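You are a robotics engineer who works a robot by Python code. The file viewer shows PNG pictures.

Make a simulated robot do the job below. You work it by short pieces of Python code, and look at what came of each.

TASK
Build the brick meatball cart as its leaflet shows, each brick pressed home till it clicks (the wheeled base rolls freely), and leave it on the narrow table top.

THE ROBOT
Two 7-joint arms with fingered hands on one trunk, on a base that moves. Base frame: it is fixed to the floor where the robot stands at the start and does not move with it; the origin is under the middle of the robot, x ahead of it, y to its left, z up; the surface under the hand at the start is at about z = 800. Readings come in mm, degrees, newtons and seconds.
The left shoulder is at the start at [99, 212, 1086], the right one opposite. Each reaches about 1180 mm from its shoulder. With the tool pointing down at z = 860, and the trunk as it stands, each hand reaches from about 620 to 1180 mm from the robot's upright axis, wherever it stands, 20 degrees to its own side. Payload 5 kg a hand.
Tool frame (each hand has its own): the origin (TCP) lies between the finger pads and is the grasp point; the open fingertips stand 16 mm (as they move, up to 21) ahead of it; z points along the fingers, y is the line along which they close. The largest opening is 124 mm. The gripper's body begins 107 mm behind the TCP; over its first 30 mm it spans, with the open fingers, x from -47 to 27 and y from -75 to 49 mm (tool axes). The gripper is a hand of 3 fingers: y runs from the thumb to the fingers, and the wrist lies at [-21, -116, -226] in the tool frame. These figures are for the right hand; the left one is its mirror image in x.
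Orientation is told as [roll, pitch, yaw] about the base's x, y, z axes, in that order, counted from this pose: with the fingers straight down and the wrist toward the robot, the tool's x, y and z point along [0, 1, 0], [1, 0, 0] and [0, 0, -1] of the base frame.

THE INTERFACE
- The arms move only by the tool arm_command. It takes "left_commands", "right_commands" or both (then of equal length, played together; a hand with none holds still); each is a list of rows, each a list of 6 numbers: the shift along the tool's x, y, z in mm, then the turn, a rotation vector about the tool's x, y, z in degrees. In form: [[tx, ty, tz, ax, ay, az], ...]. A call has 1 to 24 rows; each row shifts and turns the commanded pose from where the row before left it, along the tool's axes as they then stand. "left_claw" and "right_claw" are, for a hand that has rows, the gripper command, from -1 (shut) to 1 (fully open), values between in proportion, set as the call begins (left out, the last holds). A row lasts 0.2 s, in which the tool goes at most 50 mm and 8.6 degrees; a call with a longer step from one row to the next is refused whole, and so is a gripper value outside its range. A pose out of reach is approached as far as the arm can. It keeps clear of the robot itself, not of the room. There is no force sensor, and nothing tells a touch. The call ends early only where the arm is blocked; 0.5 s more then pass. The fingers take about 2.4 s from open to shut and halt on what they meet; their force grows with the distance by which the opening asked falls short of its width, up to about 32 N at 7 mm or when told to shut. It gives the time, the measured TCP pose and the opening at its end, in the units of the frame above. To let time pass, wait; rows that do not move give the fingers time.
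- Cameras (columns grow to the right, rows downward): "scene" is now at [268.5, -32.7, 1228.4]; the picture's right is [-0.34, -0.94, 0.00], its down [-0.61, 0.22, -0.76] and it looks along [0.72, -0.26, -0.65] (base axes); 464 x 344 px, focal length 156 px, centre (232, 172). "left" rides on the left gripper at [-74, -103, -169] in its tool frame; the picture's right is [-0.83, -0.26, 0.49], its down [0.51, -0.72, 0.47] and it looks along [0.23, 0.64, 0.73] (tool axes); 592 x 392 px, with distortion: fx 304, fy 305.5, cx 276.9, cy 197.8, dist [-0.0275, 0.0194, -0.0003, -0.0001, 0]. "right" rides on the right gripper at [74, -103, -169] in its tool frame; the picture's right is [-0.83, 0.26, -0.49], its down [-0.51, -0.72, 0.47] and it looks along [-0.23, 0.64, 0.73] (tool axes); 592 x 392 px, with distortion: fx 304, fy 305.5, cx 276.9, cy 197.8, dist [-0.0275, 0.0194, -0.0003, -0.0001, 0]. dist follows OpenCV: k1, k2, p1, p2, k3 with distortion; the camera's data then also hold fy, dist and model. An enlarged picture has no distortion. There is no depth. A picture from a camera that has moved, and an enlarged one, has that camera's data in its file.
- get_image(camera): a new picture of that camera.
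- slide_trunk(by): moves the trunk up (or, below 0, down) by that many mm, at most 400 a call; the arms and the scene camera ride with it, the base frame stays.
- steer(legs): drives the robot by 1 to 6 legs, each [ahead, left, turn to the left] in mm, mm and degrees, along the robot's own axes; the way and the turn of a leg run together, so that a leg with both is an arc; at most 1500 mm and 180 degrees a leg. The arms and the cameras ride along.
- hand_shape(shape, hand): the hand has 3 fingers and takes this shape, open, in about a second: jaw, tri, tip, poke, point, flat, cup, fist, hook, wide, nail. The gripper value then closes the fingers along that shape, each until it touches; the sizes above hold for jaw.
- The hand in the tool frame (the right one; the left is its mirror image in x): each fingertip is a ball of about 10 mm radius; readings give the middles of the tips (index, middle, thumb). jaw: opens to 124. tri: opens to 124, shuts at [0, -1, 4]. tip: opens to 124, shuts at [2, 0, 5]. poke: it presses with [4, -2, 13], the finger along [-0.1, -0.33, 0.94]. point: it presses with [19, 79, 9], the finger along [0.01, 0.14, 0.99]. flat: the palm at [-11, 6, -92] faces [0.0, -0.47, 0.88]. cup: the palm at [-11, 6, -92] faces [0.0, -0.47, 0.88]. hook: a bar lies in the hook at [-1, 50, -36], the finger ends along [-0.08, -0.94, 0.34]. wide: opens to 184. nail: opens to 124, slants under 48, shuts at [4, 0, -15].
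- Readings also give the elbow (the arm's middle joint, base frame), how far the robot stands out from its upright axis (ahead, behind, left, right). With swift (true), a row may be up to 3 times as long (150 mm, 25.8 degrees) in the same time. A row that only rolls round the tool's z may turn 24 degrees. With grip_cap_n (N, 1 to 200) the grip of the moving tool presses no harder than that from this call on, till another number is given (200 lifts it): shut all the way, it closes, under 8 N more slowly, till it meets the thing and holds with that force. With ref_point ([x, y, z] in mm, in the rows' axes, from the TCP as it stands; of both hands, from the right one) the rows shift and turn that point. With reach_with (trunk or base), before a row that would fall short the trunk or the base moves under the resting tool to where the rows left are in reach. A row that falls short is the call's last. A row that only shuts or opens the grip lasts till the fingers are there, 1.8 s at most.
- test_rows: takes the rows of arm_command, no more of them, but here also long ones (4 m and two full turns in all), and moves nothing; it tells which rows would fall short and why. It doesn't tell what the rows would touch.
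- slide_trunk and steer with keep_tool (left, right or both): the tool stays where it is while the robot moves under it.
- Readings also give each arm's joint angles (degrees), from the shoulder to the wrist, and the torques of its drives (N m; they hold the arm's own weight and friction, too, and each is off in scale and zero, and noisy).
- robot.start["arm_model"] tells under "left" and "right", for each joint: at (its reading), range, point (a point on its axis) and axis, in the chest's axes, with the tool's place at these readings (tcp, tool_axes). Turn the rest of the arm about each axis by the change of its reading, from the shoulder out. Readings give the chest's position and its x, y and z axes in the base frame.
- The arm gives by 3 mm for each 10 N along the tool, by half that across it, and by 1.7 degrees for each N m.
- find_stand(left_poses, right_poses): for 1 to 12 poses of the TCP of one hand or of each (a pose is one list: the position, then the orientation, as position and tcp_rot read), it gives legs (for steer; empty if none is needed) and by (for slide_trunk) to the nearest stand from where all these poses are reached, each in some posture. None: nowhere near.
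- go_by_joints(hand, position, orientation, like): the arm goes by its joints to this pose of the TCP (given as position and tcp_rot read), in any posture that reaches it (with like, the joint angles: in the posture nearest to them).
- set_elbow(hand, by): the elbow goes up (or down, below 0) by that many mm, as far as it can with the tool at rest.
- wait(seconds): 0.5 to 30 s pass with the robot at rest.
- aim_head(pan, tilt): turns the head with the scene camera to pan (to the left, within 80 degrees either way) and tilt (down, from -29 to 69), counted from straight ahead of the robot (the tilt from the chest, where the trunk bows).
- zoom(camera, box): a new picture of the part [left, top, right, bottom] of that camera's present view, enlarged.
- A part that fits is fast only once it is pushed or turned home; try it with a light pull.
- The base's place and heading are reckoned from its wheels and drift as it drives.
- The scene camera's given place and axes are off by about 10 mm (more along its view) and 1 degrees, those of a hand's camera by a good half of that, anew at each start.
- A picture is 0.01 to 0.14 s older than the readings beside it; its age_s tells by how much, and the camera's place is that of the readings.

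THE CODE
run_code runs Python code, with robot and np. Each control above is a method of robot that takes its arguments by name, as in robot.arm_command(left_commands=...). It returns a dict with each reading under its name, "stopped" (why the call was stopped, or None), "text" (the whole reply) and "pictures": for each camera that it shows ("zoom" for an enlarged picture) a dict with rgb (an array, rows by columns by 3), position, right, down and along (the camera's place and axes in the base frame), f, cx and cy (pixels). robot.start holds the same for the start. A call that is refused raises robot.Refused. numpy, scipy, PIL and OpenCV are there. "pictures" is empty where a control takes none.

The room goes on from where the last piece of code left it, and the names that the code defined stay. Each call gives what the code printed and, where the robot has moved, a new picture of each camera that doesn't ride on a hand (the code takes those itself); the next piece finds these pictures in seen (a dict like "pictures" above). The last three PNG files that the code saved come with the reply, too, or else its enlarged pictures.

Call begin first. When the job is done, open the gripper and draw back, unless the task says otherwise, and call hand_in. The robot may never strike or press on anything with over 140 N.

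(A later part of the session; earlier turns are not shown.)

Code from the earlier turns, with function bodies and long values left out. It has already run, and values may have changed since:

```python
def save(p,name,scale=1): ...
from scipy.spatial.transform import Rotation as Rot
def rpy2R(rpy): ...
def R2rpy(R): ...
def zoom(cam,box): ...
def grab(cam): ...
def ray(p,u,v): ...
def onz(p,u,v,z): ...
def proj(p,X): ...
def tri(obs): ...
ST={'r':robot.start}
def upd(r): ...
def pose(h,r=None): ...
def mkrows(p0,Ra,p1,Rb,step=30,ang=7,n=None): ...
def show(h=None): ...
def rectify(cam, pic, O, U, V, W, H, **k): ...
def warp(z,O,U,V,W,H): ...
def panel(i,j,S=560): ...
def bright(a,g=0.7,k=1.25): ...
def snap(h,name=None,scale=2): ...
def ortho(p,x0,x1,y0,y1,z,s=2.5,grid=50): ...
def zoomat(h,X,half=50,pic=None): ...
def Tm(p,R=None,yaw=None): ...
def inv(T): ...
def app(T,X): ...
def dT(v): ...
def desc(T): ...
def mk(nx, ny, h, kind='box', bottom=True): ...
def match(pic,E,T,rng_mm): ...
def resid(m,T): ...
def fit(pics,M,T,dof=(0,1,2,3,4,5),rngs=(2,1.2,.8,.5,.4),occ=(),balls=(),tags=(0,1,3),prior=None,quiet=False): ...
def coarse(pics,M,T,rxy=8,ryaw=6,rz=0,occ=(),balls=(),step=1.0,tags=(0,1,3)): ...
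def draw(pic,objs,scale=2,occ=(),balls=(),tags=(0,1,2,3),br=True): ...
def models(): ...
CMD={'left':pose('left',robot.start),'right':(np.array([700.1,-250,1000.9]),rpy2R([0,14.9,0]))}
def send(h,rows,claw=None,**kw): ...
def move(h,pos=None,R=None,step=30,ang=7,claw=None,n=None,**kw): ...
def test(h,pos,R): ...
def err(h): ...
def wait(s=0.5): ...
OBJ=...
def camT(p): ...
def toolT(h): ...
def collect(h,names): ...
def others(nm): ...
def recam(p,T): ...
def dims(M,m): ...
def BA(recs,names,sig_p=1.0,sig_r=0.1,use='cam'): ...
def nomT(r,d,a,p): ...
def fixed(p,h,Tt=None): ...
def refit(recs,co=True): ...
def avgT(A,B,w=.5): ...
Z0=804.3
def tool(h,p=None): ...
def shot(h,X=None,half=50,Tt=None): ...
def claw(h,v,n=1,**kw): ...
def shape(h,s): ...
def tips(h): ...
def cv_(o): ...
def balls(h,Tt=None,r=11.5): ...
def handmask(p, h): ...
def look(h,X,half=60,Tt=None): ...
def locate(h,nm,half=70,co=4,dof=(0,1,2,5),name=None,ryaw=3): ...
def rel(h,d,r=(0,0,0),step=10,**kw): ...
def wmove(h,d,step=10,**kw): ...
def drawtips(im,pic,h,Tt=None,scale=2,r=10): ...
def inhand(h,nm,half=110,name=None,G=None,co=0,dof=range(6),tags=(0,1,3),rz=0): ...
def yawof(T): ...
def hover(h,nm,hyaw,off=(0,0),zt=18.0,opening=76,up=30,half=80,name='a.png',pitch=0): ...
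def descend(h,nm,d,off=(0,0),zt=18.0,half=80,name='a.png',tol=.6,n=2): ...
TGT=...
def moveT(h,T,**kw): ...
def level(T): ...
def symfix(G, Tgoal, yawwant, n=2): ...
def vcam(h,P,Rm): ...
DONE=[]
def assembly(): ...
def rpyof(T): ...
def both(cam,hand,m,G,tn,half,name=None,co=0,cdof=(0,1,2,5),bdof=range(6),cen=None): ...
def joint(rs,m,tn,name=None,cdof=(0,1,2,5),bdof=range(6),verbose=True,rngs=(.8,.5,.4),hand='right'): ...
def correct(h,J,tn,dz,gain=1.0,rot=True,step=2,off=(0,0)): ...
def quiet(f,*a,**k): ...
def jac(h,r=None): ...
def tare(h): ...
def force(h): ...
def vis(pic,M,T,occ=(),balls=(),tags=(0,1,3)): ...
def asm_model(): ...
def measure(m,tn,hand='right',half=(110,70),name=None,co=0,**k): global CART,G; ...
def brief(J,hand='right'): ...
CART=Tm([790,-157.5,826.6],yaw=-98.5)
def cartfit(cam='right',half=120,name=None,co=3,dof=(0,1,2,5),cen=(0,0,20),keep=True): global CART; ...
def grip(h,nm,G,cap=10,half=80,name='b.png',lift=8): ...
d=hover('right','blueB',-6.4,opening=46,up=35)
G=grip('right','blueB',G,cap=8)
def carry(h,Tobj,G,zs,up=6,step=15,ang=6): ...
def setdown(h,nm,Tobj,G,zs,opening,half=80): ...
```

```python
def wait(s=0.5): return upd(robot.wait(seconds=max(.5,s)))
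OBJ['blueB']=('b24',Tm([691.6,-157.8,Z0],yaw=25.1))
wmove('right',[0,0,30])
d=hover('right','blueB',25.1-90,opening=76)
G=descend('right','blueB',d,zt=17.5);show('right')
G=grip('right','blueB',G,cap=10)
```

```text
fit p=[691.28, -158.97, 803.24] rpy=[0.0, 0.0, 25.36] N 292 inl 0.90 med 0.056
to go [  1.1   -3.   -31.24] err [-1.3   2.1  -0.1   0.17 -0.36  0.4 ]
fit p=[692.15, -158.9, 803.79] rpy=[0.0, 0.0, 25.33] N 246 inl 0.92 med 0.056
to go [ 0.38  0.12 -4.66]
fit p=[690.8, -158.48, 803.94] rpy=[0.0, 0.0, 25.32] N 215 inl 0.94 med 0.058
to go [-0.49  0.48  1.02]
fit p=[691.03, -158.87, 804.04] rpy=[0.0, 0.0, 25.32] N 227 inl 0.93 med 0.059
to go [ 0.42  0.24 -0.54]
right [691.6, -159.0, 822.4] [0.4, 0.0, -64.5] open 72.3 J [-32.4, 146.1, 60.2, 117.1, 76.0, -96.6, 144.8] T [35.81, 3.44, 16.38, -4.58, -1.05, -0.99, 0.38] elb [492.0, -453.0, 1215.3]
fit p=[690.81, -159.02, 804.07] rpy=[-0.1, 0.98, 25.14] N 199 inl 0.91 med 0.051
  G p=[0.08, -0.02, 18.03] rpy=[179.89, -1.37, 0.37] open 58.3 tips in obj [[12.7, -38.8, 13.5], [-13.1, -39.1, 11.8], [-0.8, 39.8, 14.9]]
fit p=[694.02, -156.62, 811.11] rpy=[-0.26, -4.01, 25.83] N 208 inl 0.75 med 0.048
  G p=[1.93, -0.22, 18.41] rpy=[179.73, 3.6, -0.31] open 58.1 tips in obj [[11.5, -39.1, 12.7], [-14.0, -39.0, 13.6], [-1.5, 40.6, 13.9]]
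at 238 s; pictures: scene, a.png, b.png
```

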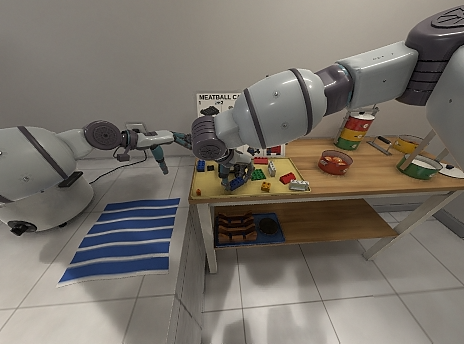

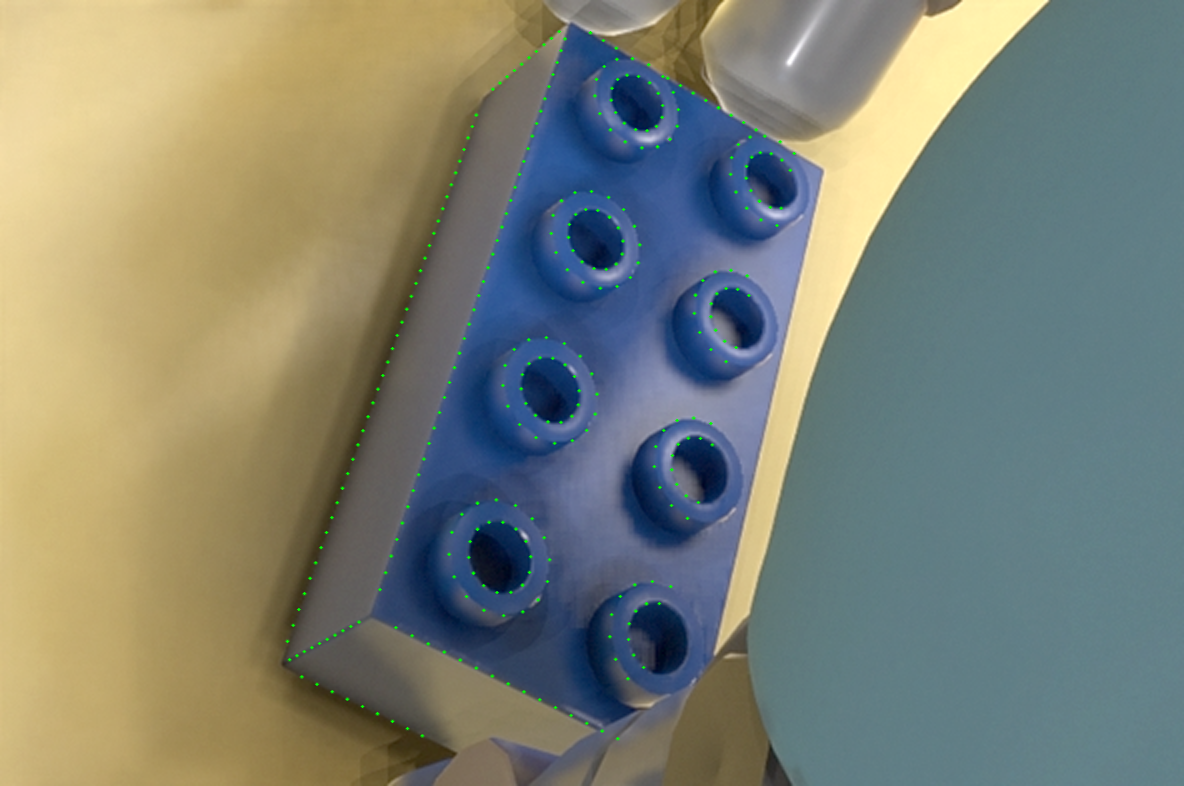

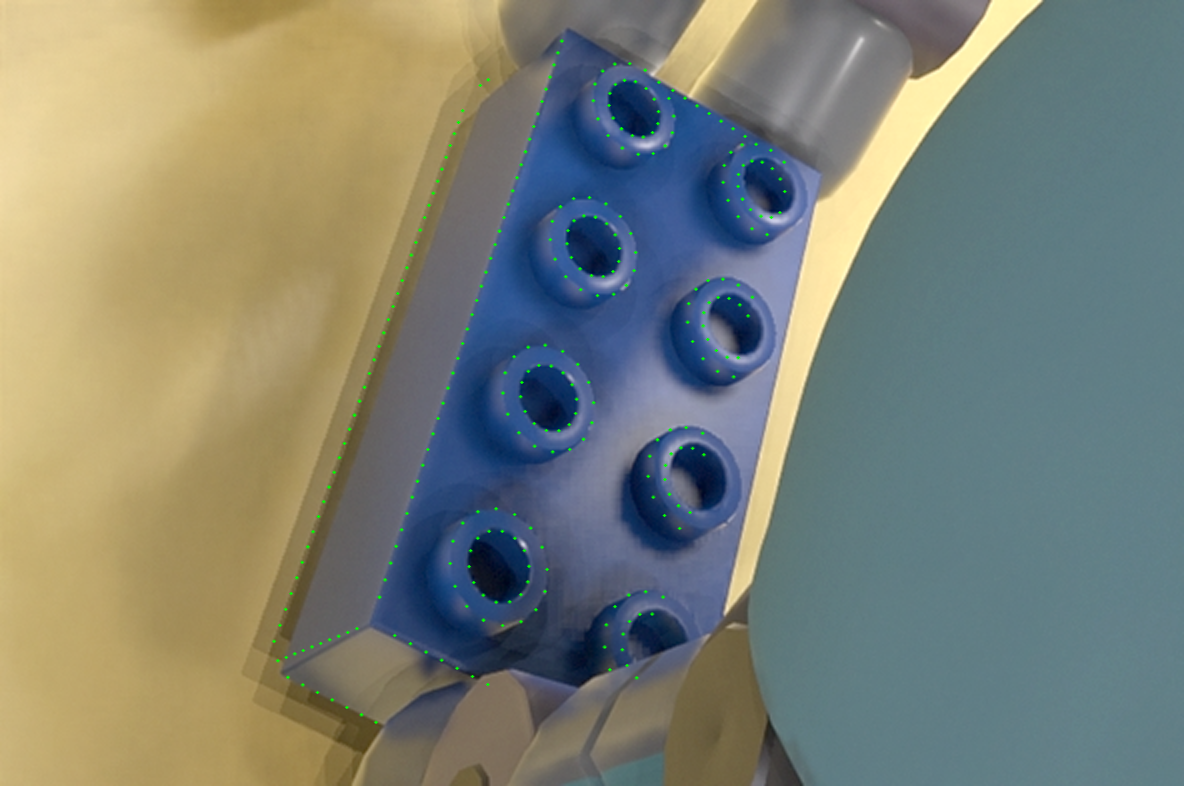

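```python
_fit=fit
def fit(pics,M,T,dof=(0,1,2,3,4,5),rngs=(2,1.2,.8,.5,.4),occ=(),balls=(),tags=(0,1,3),prior=None,quiet=False):
    a=[r for r in rngs if r>.55];b=[r for r in rngs if r<=.55] or [.4]
    if a: T,_=_fit(pics,M,T,dof,a,occ,balls,tuple(t for t in tags if t!=3),quiet=True)
    return _fit(pics,M,T,dof,b,occ,balls,tags,quiet=quiet)
G,T=inhand('right','blueB',80,G=G)
G=symfix(G,CART@TGT['blueR'],-8)
carry('right',CART@Tm([2.5,0,22])@TGT['blueR'],G,890,up=4)
G,T=inhand('right','blueB',80,G=G)
J=measure('b24','blueR',name='ab',co=2,half=(120,80));tare('right');brief(J)
```

```text
fit p=[692.45, -157.21, 811.76] rpy=[-0.12, 0.27, 25.65] N 204 inl 0.96 med 0.042
  G p=[0.26, -0.37, 17.75] rpy=[179.87, -0.69, -0.13] open 58.1 tips in obj [[12.3, -39.2, 13.0], [-13.2, -39.2, 12.0], [-0.9, 40.5, 13.0]]
fit p=[783.39, -189.8, 864.25] rpy=[-0.32, 0.17, -98.58] N 203 inl 0.97 med 0.042
  G p=[0.54, -0.96, 17.05] rpy=[179.75, 0.78, 179.95] open 58.1 tips in obj [[-11.3, 38.6, 11.7], [13.4, 39.7, 11.5], [2.1, -39.7, 13.1]]
right: cart p=[793.05, -156.51, 826.66] rpy=[0.0, 0.0, -101.2] (0.83/442) | brick-target p=[ 2.55 -2.83 27.77] rpy=[-0.09  0.39  2.65] (0.94/202)
left: cart p=[792.58, -156.1, 827.2] rpy=[0.0, 0.0, -101.11] (0.75/416) | brick-target p=[ 4.69 -1.69 26.63] rpy=[0.01 0.29 2.83] (0.86/235)
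JOINT cart p=[792.94, -156.49, 826.63] rpy=[0.0, 0.0, -101.2] | brick-target p=[ 2.63 -2.61 27.42] rpy=[-0.01  0.49  2.71] [(0.83, 442), (0.93, 202), (0.75, 417), (0.82, 237)]
   G p=[0.45, -0.61, 17.5] rpy=[-179.93, 0.52, 179.87] err [-1.67  2.28  1.53  0.21 -0.06  0.  ] open 58.1 tq [35.03, 5.99, 18.06, -4.31, -1.24, 0.18, 0.38]
D [ 2.63 -2.61 27.42] [-0.   0.5  2.7] | G [ 0.4 -0.6 17.5] | cart [ 792.9 -156.5  826.6] [   0.     0.  -101.2] | err [-1.7  2.3  1.5] open 58.1 F [-0. -0. -0.] [0.83, 0.94, 0.75, 0.86]
at 244 s; pictures: scene, a.png, b.png
```

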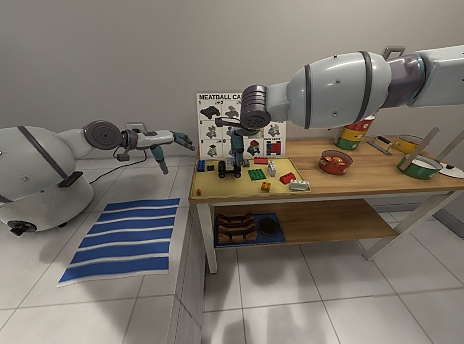

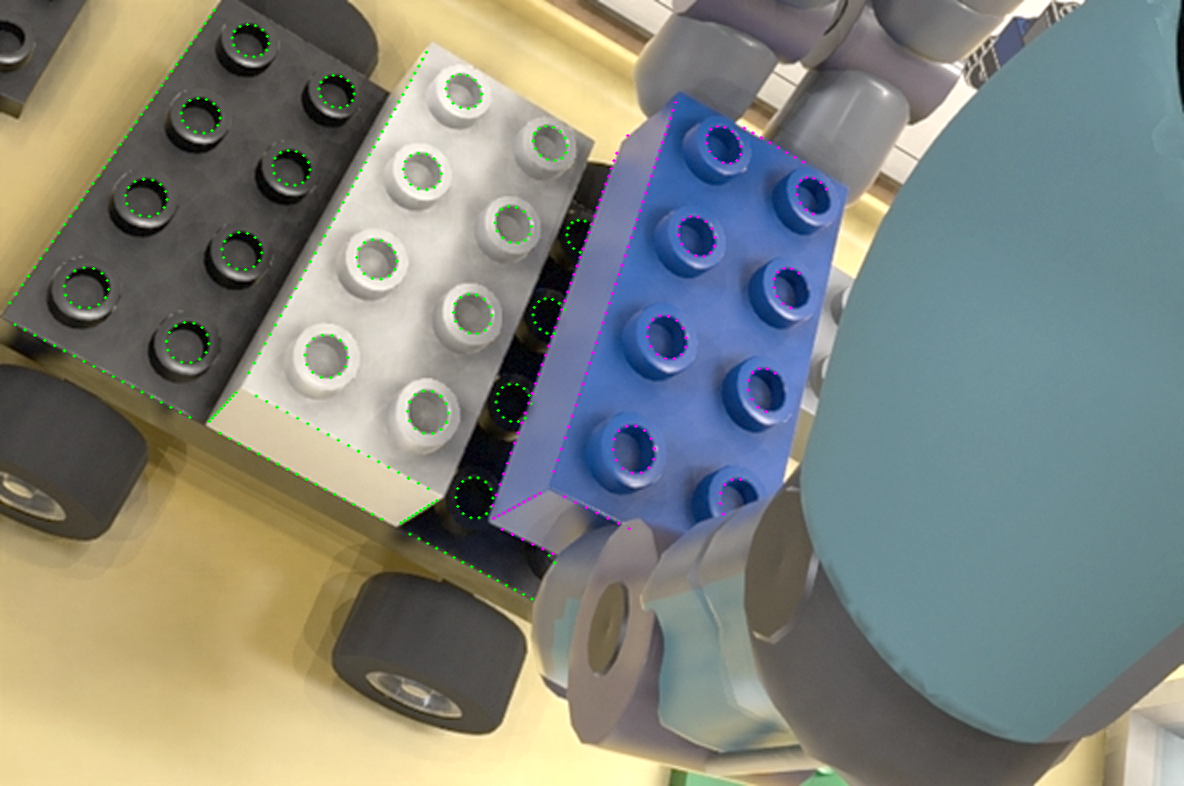

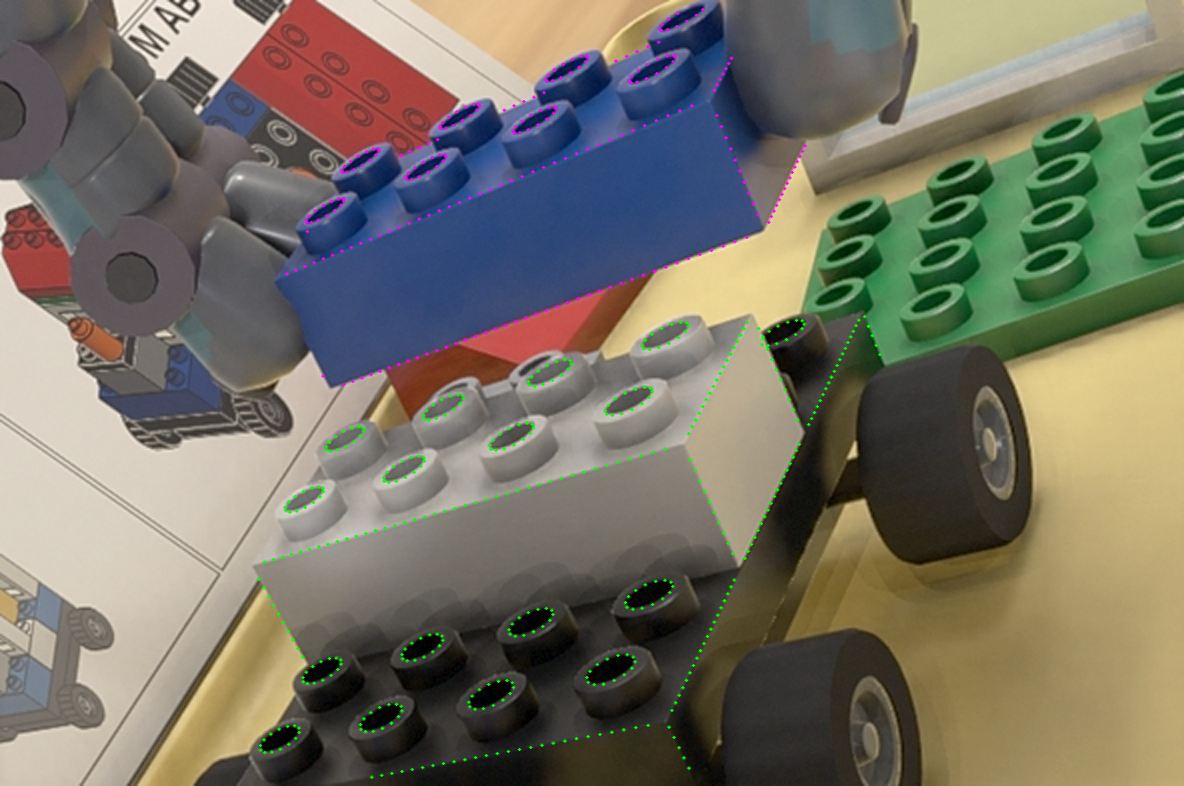

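```python
def seat(m,tn,J,hand='right',half=(120,80),dz=5.0,tol=.3,n=4,off=(0,0),**k):
    for i in range(n):
        correct(hand,J,tn,dz,step=1.5,off=off);J=quiet(measure,m,tn,hand,half,'ab',**k);brief(J,hand)
        if np.abs(J['D'][:2,3]-off).max()<tol and np.abs(rpyof(J['D'])).max()<.7 and J['D'][2,3]<dz+1: break
    return J
correct('right',J,'blueR',22,off=(2,0));J=quiet(measure,'b24','blueR',half=(120,80));brief(J)
correct('right',J,'blueR',9,off=(1.5,0),step=3);J=quiet(measure,'b24','blueR',half=(120,80));brief(J)
J=seat('b24','blueR',J);tare('right')
```

```text
D [ 1.89  0.15 22.4 ] [-0.2 -0.4  0.4] | G [ 0.4 -0.6 17.6] | cart [ 792.9 -156.6  826.7] [   0.     0.  -101.2] | err [-0.7  2.4  2. ] open 58.1 F [1. 0. 0.] [0.82, 0.96, 0.75, 0.86]
D [ 2.2  -0.12  8.07] [ 0.1 -0.   0.6] | G [ 0.1 -0.5 17.7] | cart [ 792.5 -157.   826.1] [   0.     0.  -101.2] | err [-1.8  1.1  0.6] open 58.0 F [ 3.  0. -3.] [0.86, 0.94, 0.76, 0.85]
D [ 0.02 -0.19  5.28] [ 0.2 -0.2 -0.5] | G [ 0.3 -0.3 17.8] | cart [ 792.4 -157.1  826.6] [   0.     0.  -101.2] | err [-2.3  1.   1. ] open 58.2 F [ 3.  1. -4.] [0.88, 0.96, 0.74, 0.7]
at 249 s; pictures: scene, a.png, b.png
```

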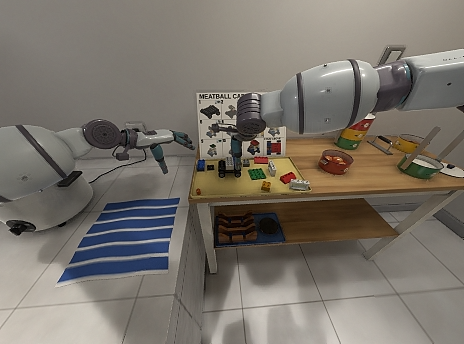

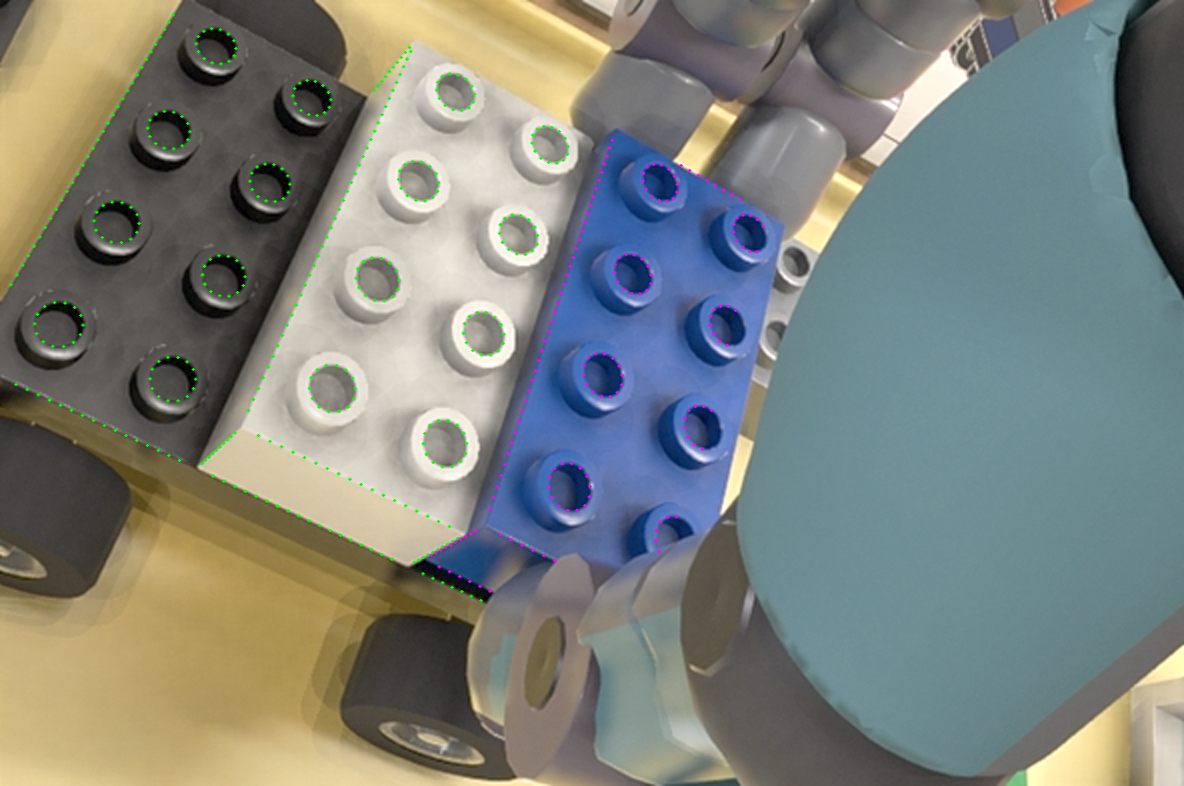

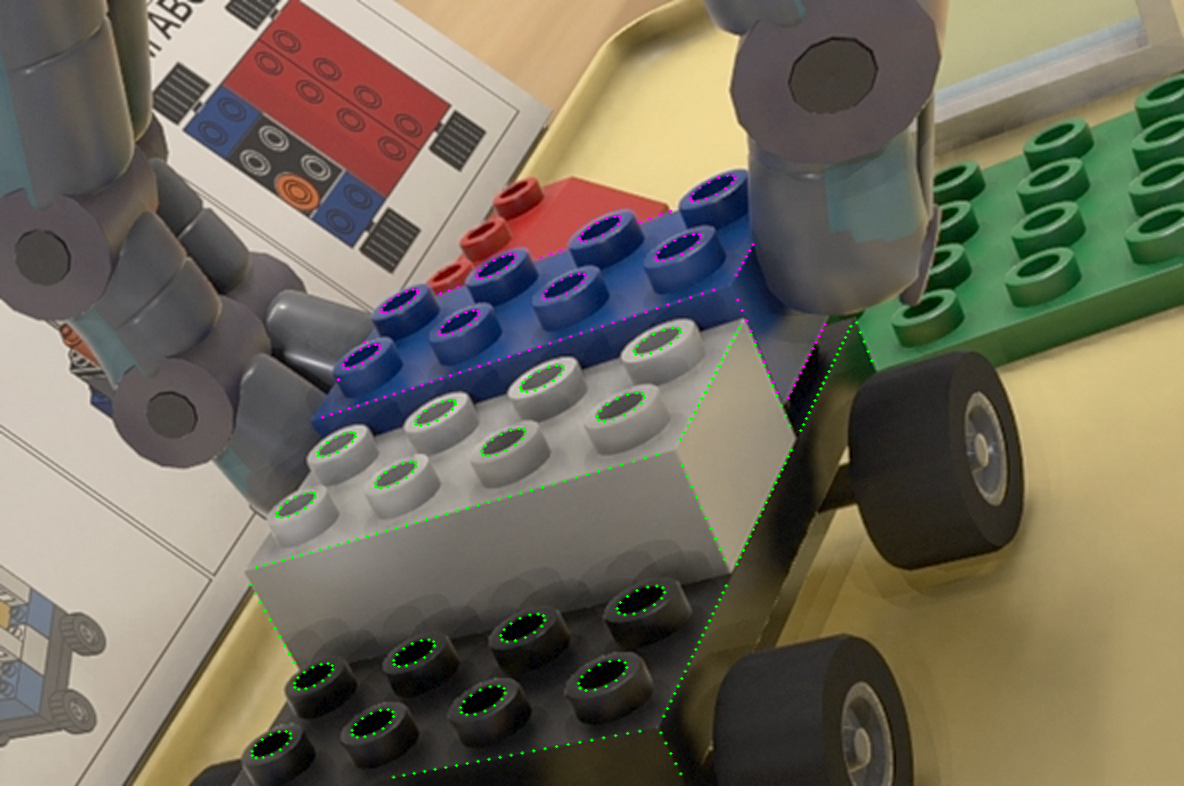

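```python
def press(m,tn,hand='right',half=(120,80),step=2.5,nmax=8,fmax=35,gmin=None,**k):
    g0=G[2,3];tot=0
    for i in range(nmax):
        wmove(hand,[0,0,-step],step=1.25);tot+=step;wait(.5);J=quiet(measure,m,tn,hand,half,'ab',cdof=range(6),**k);brief(J,hand)
        if J['D'][2,3]<.5: print('HOME',tot);break
        if abs(J['G'][2,3]-g0)>5 or np.abs(rpyof(J['Tc'])[:2]).max()>2 or force(hand)[2]>fmax or min(J['q'][:2])<.5 or np.abs(rpyof(J['D'])).max()>3: print('halt',tot);break
    return J
wmove('right',[0,0,-4],step=1);wait(.5);J=quiet(measure,'b24','blueR',half=(120,80));brief(J)
if np.abs(J['D'][:2,3]).max()<.4 and J['D'][2,3]<3.9:
    claw('right',-1,grip_cap_n=28);wait(.5);J=quiet(measure,'b24','blueR',half=(120,80));brief(J)
    J=press('b24','blueR')
```

```text
D [0.33 0.63 4.16] [-0.4 -0.7 -0.4] | G [ 0.1 -0.3 17.4] | cart [ 792.6 -156.1  826.5] [   0.     0.  -101.2] | err [-1.4  2.   3.7] open 58.2 F [-1. -1.  6.] [0.87, 0.96, 0.74, 0.67]
at 250 s; pictures: scene, 749_zoom.png, 752_zoom.png
```

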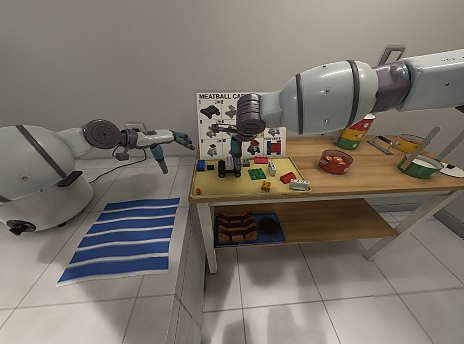

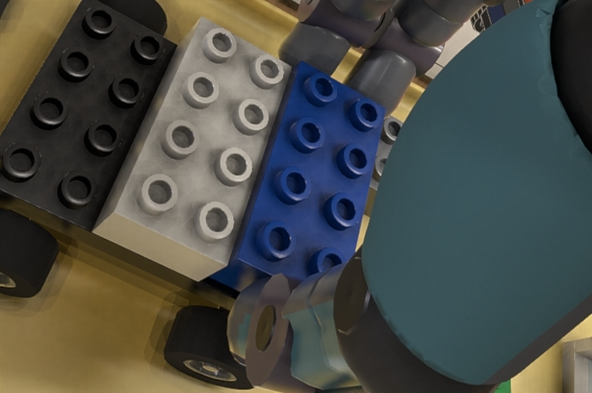

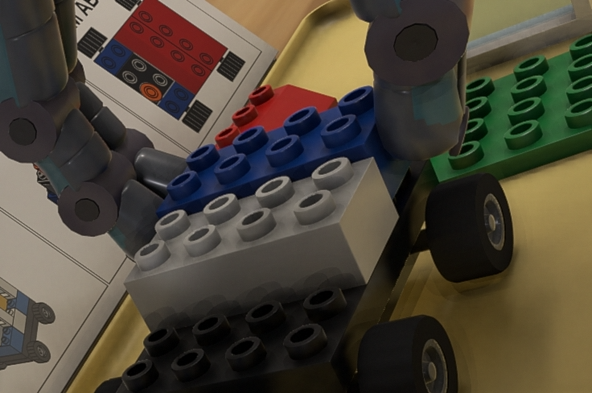

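```python
def nudge(m,tn,J,hand='right',half=(120,80),dz=0,gain=1.0,rot=True,**k):
    D=J['D'];d=J['Tc'][:3,:3]@np.array([-D[0,3]*gain,-D[1,3]*gain,dz]);p,Rm=CMD[hand]
    yw=-rpyof(D)[2]*gain if rot else 0
    move(hand,p+d,Rot.from_euler('z',yw,degrees=True).as_matrix()@Rm,step=1);wait(.5)
    J=quiet(measure,m,tn,hand,half,'ab',**k);brief(J,hand);return J
def engaged(J): return np.abs(J['D'][:2,3]).max()<.3 and J['D'][2,3]<3.85
J=nudge('b24','blueR',J,dz=1)
for i in range(3):
    if engaged(J): break
    J=nudge('b24','blueR',J,dz=0)
```

```text
D [ 0.16 -0.15  3.59] [-0.  -0.5 -0. ] | G [ 0.2 -0.2 17.6] | cart [ 792.9 -156.1  826.9] [   0.     0.  -101.6] | err [-1.4  1.7  2.4] open 58.2 F [-1. -1.  5.] [0.88, 0.91, 0.78, 0.73]
at 252 s; pictures: scene, a.png, b.png
```

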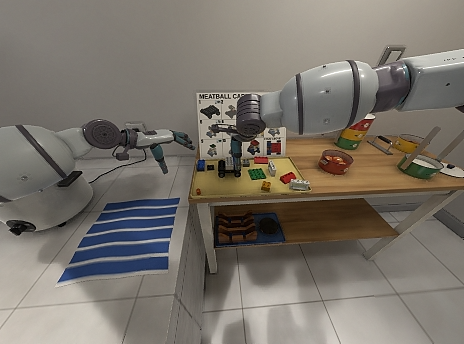

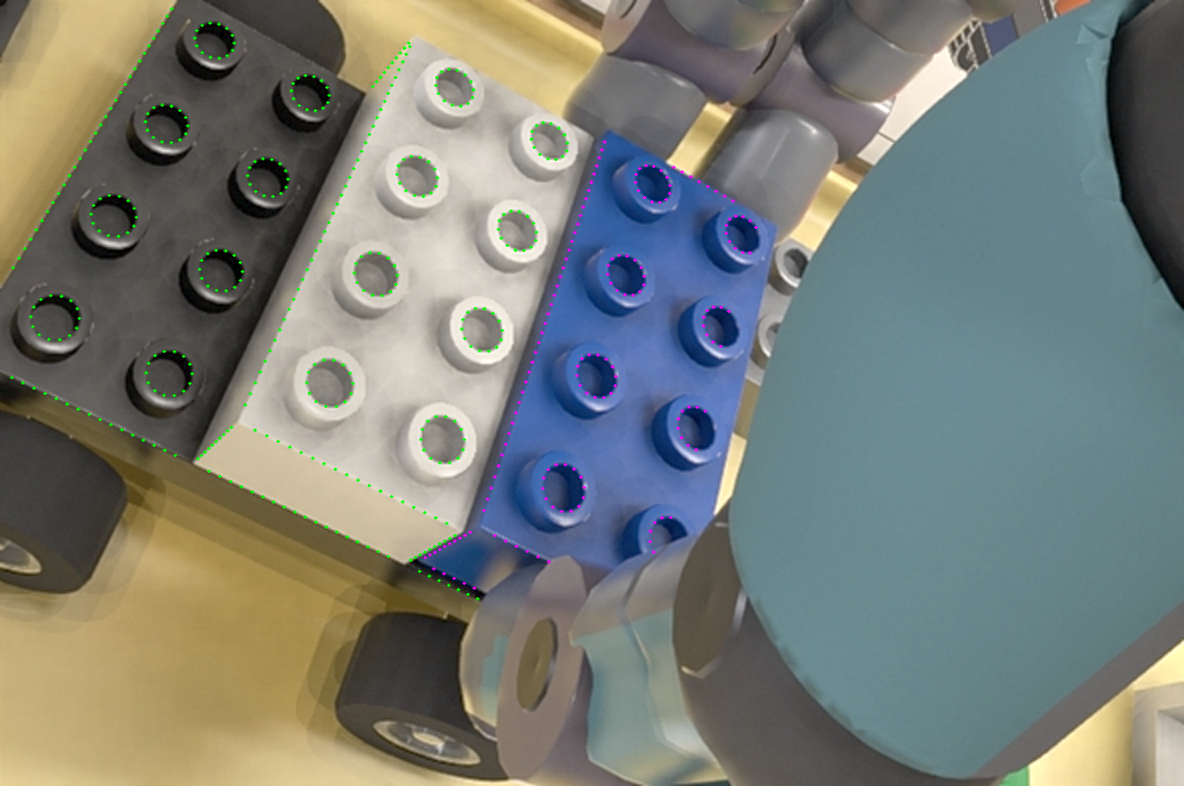

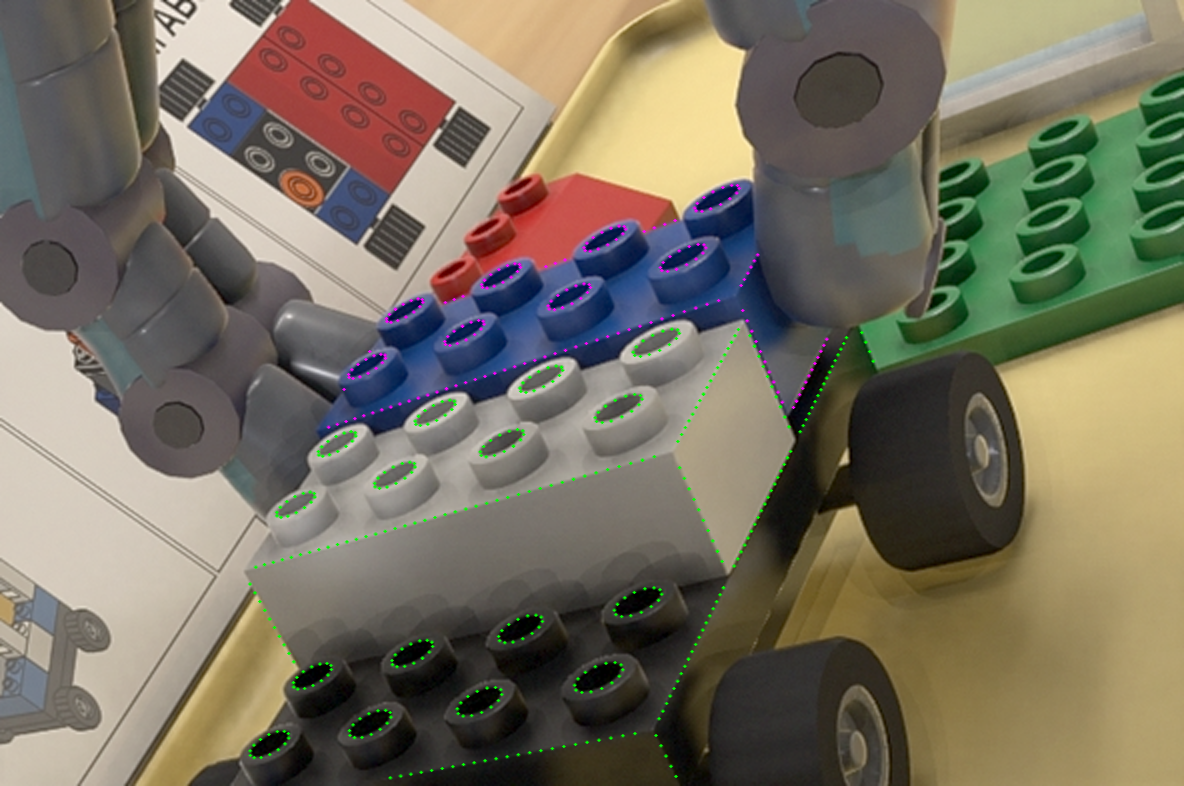

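```python
wmove('right',[0,0,-2],step=1)
claw('right',-1,grip_cap_n=28);wait(.5);J=quiet(measure,'b24','blueR',half=(120,80));brief(J)
J=press('b24','blueR')
```

```text
D [ 0.16 -0.16  3.44] [-0.1 -0.6 -0. ] | G [ 0.5  0.1 17.1] | cart [ 793.1 -155.9  826.5] [   0.     0.  -101.5] | err [-1.5  1.6  3.5] open 54.6 F [-2. -0.  7.] [0.87, 0.91, 0.79, 0.73]
D [ 0.09 -0.15  3.21] [-0.2 -0.3 -0. ] | G [ 0.5 -0.  16.8] | cart [ 792.5 -156.   826.7] [   0.1   -0.2 -101.5] | err [-2.4  2.1  6.2] open 54.6 F [-0. -1. 11.] [0.9, 0.93, 0.76, 0.69]
D [ 0.09 -0.11  3.07] [-0.2 -0.2  0. ] | G [ 0.5 -0.2 16.7] | cart [ 793.  -155.3  827.2] [   0.1   -0.1 -101.5] | err [-1.1  2.3 10. ] open 54.4 F [-3. -1. 14.] [0.89, 0.91, 0.82, 0.71]
D [ 0.19 -0.09  2.93] [-0.1 -0.4  0. ] | G [ 0.4 -0.1 16.4] | cart [ 793.3 -155.1  827.1] [   0.1   -0.1 -101.5] | err [-1.2  2.1 12.2] open 54.6 F [-1. -2. 18.] [0.9, 0.92, 0.81, 0.66]
D [ 0.2  -0.09  2.75] [ 0.1 -0.4  0. ] | G [ 0.4 -0.2 16.2] | cart [ 793.2 -155.5  826.1] [   0.1   -0.1 -101.5] | err [-1.3  1.3 12.3] open 54.6 F [-3. -0. 23.] [0.89, 0.92, 0.8, 0.74]
D [-0.26 -0.21  0.28] [ 0.1  0.6 -0.1] | G [ 0.8 -0.3 16.1] | cart [ 793.3 -155.4  826.3] [   0.1   -0.1 -101.5] | err [-0.5  3.2 11.9] open 54.6 F [-2. -1. 19.] [0.91, 0.65, 0.78, 0.5]
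HOME 12.5
at 259 s; pictures: scene, a.png, b.png
```

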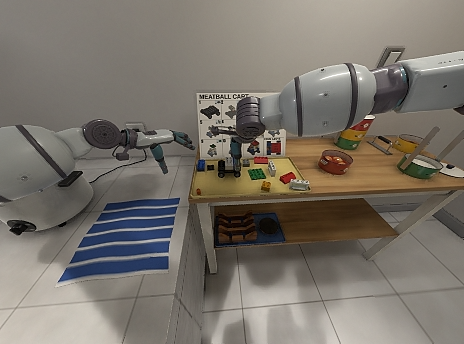

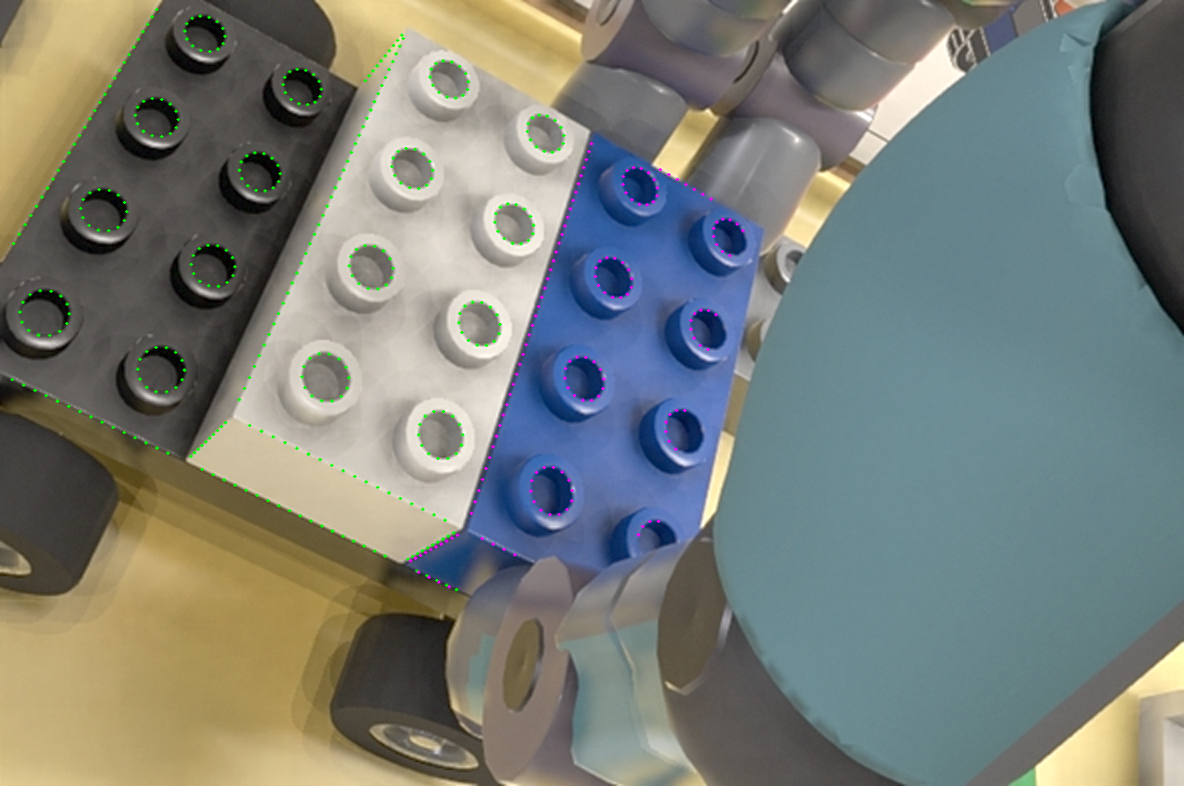

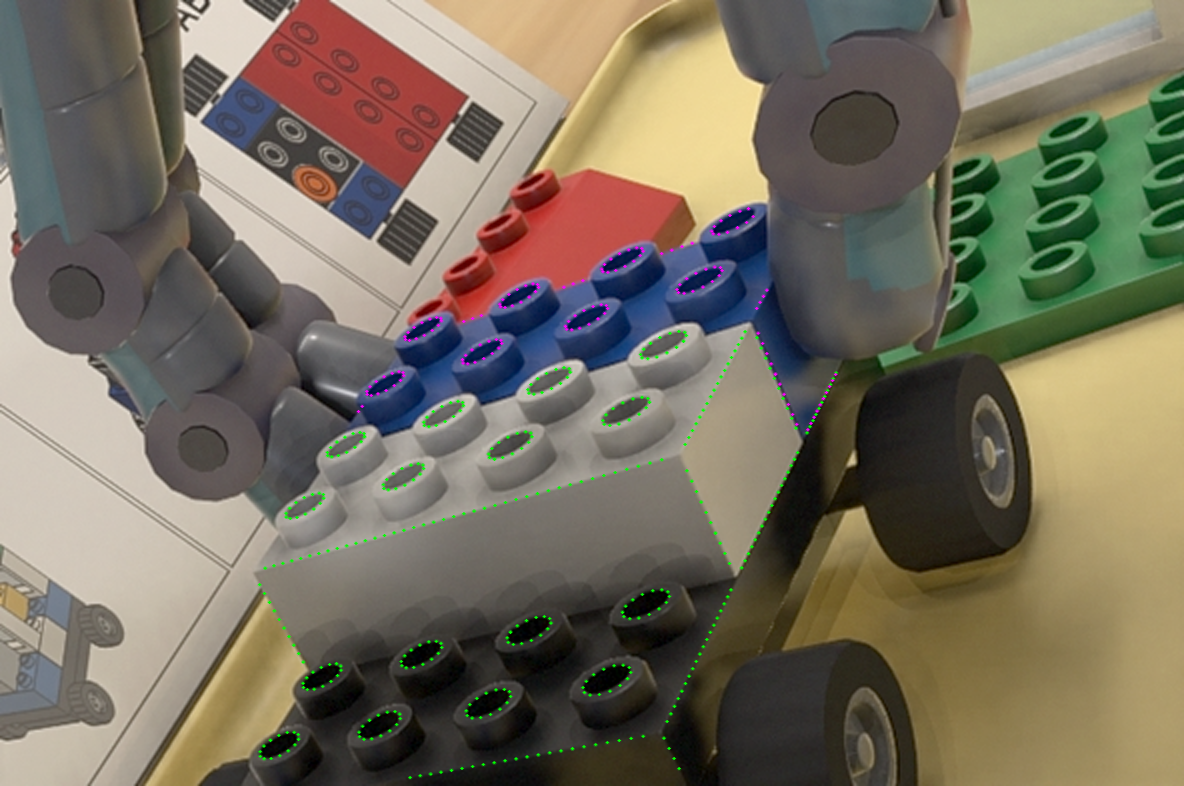

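```python
def release(m,tn,nm,up,opening,hand='right',lift=45):
    wmove(hand,[0,0,up],step=2);claw(hand,-1,grip_cap_n=6);wait(.5);print('F',force(hand),err(hand))
    claw(hand,cv_(ST['r'][hand+'_opening']+8));claw(hand,cv_(opening));wmove(hand,[0,0,lift],step=8);wait(.5)
    DONE.append((m,tn));OBJ.pop(nm,None)
release('b24','blueR','blueB',10,80)
T,z=cartfit(name='a.png',half=130)
move('right',[700,-300,930],[0,0,20])
wmove('left',[-20,0,40],step=15);shape('left','poke');wait(.5);print(tips('left'),ST['r']['left_opening'])
save(bright(shot('left')['rgb']),'b.png',2)
save(bright(shot('right',pose('left')[0]+[0,0,30],100)['rgb']),'c.png',2)
```

```text
F [ 0.56 -0.87  5.72] [-0.6   2.84  1.81 -0.04 -0.17  0.13]
fit p=[792.71, -156.99, 825.72] rpy=[0.0, 0.0, -101.58] N 574 inl 0.81 med 0.080
[[ -6.1  -6.    2. ]
 [ 13.3  -4.4 -55.7]
 [-21.2   4.9 -43.4]] 0.1
at 270 s; pictures: scene, a.png, b.png, c.png
```

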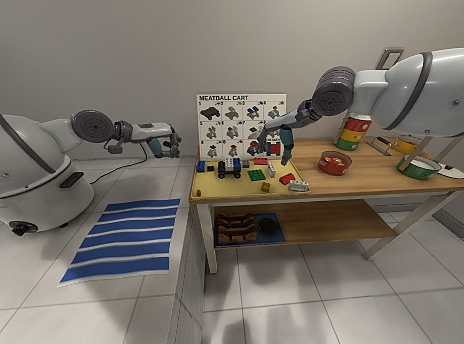

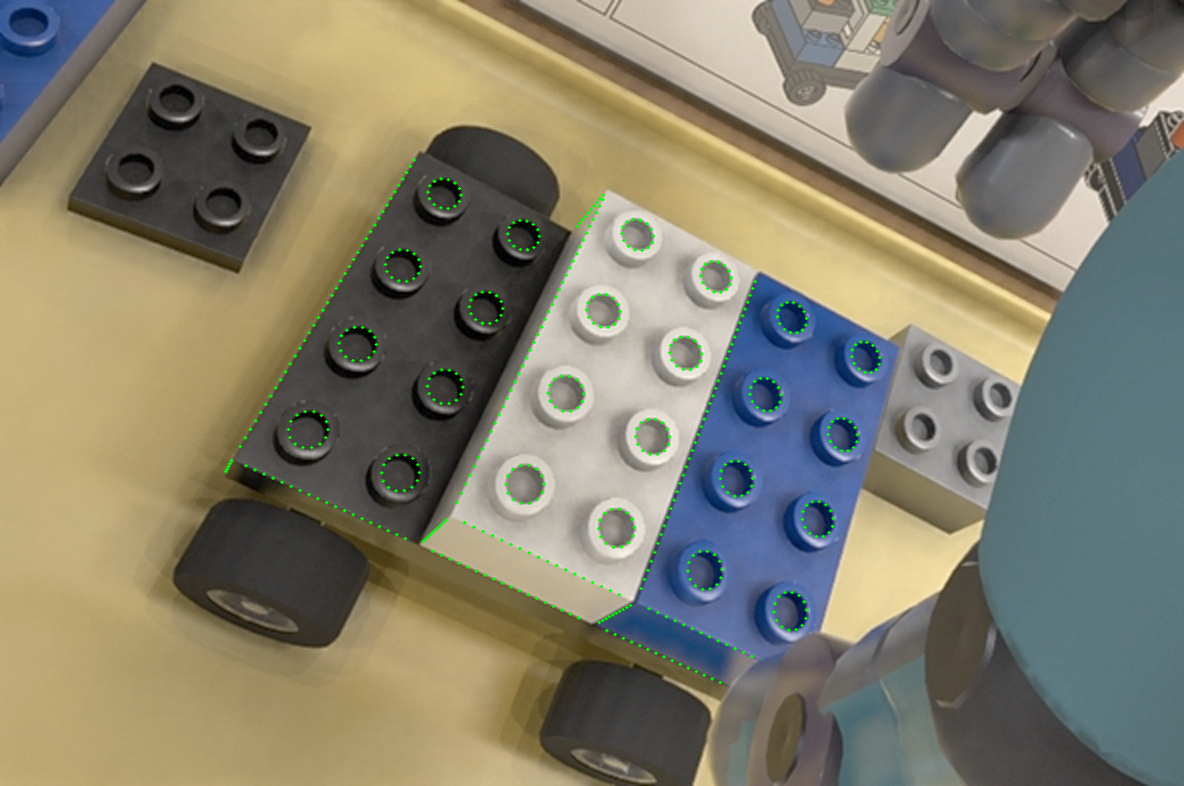

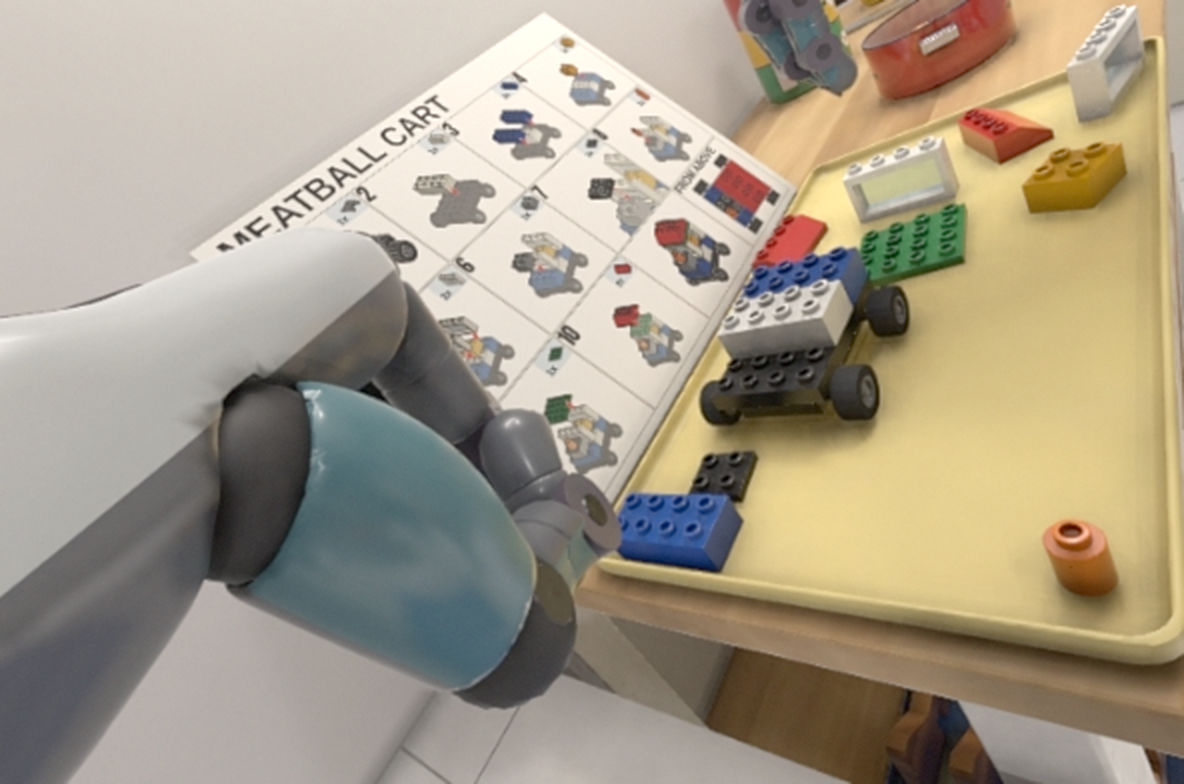

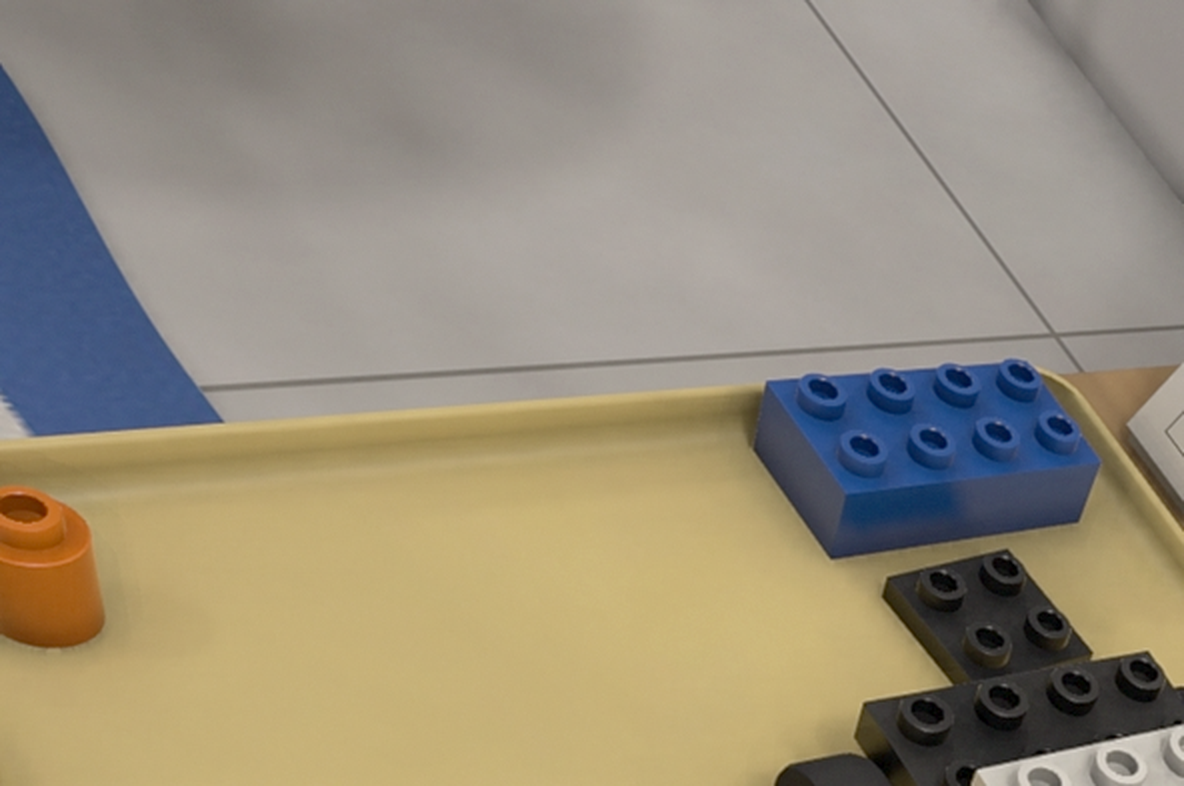

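```python
BALL=np.array([-6.1,-5.5,2.0])
def ballto(h,X,rpy=None,step=10,**k):
    Rm=CMD[h][1] if rpy is None else rpy2R(rpy);b=BALL*([1,1,1] if h=='left' else [-1,1,1])
    return move(h,np.array(X,float)-Rm@b,Rm,step=step,**k)
T,z=locate('right','blueA',60);OBJ['blueA']=('b24',T)
pA=app(T,[0,16,19.2+11.6]);print(pA)
print(test('left',pA,[0,-38,-60]),test('left',[760,-40,835],[0,-38,-60]))
ballto('left',pA+[0,0,45],[0,-38,-60],step=15);ballto('left',pA+[0,0,8],step=8);wait(.6)
ballto('left',pA+[0,0,4]-err('left')[:3],step=2);wait(.5);tare('left');print(app(tool('left'),tips('left')[0])-pA)
wmove('left',[0,0,-6.5],step=1.5);wait(.5);print(app(tool('left'),tips('left')[0])-pA,force('left'),tips('left'))
T,z=locate('right','blueA',60,name='a.png');show('left')
```

```text
fit p=[849.72, -40.52, 803.25] rpy=[0.0, 0.0, 80.22] N 290 inl 0.77 med 0.096
[833.96 -37.8  834.05]
ok ok
[-2.26  0.86  3.23]
[ 4.08 -5.65  0.88] [-0.38  0.84  2.78] [[ -4.1   1.6   4.4]
 [ 13.3  -4.4 -55.7]
 [ -8.6  -4.4 -50.6]]
fit p=[849.52, -40.78, 803.43] rpy=[0.0, 0.0, 80.23] N 239 inl 0.77 med 0.082
left [840.2, -38.2, 837.1] [-0.1, -38.1, -60.0] open 0.1 J [106.1, 42.4, -79.6, 97.4, 98.8, -14.9, -24.6] T [39.41, 1.74, 20.73, 4.88, 0.22, 1.13, 0.29] elb [455.0, 509.1, 962.9]
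at 278 s; pictures: scene, a.png
```

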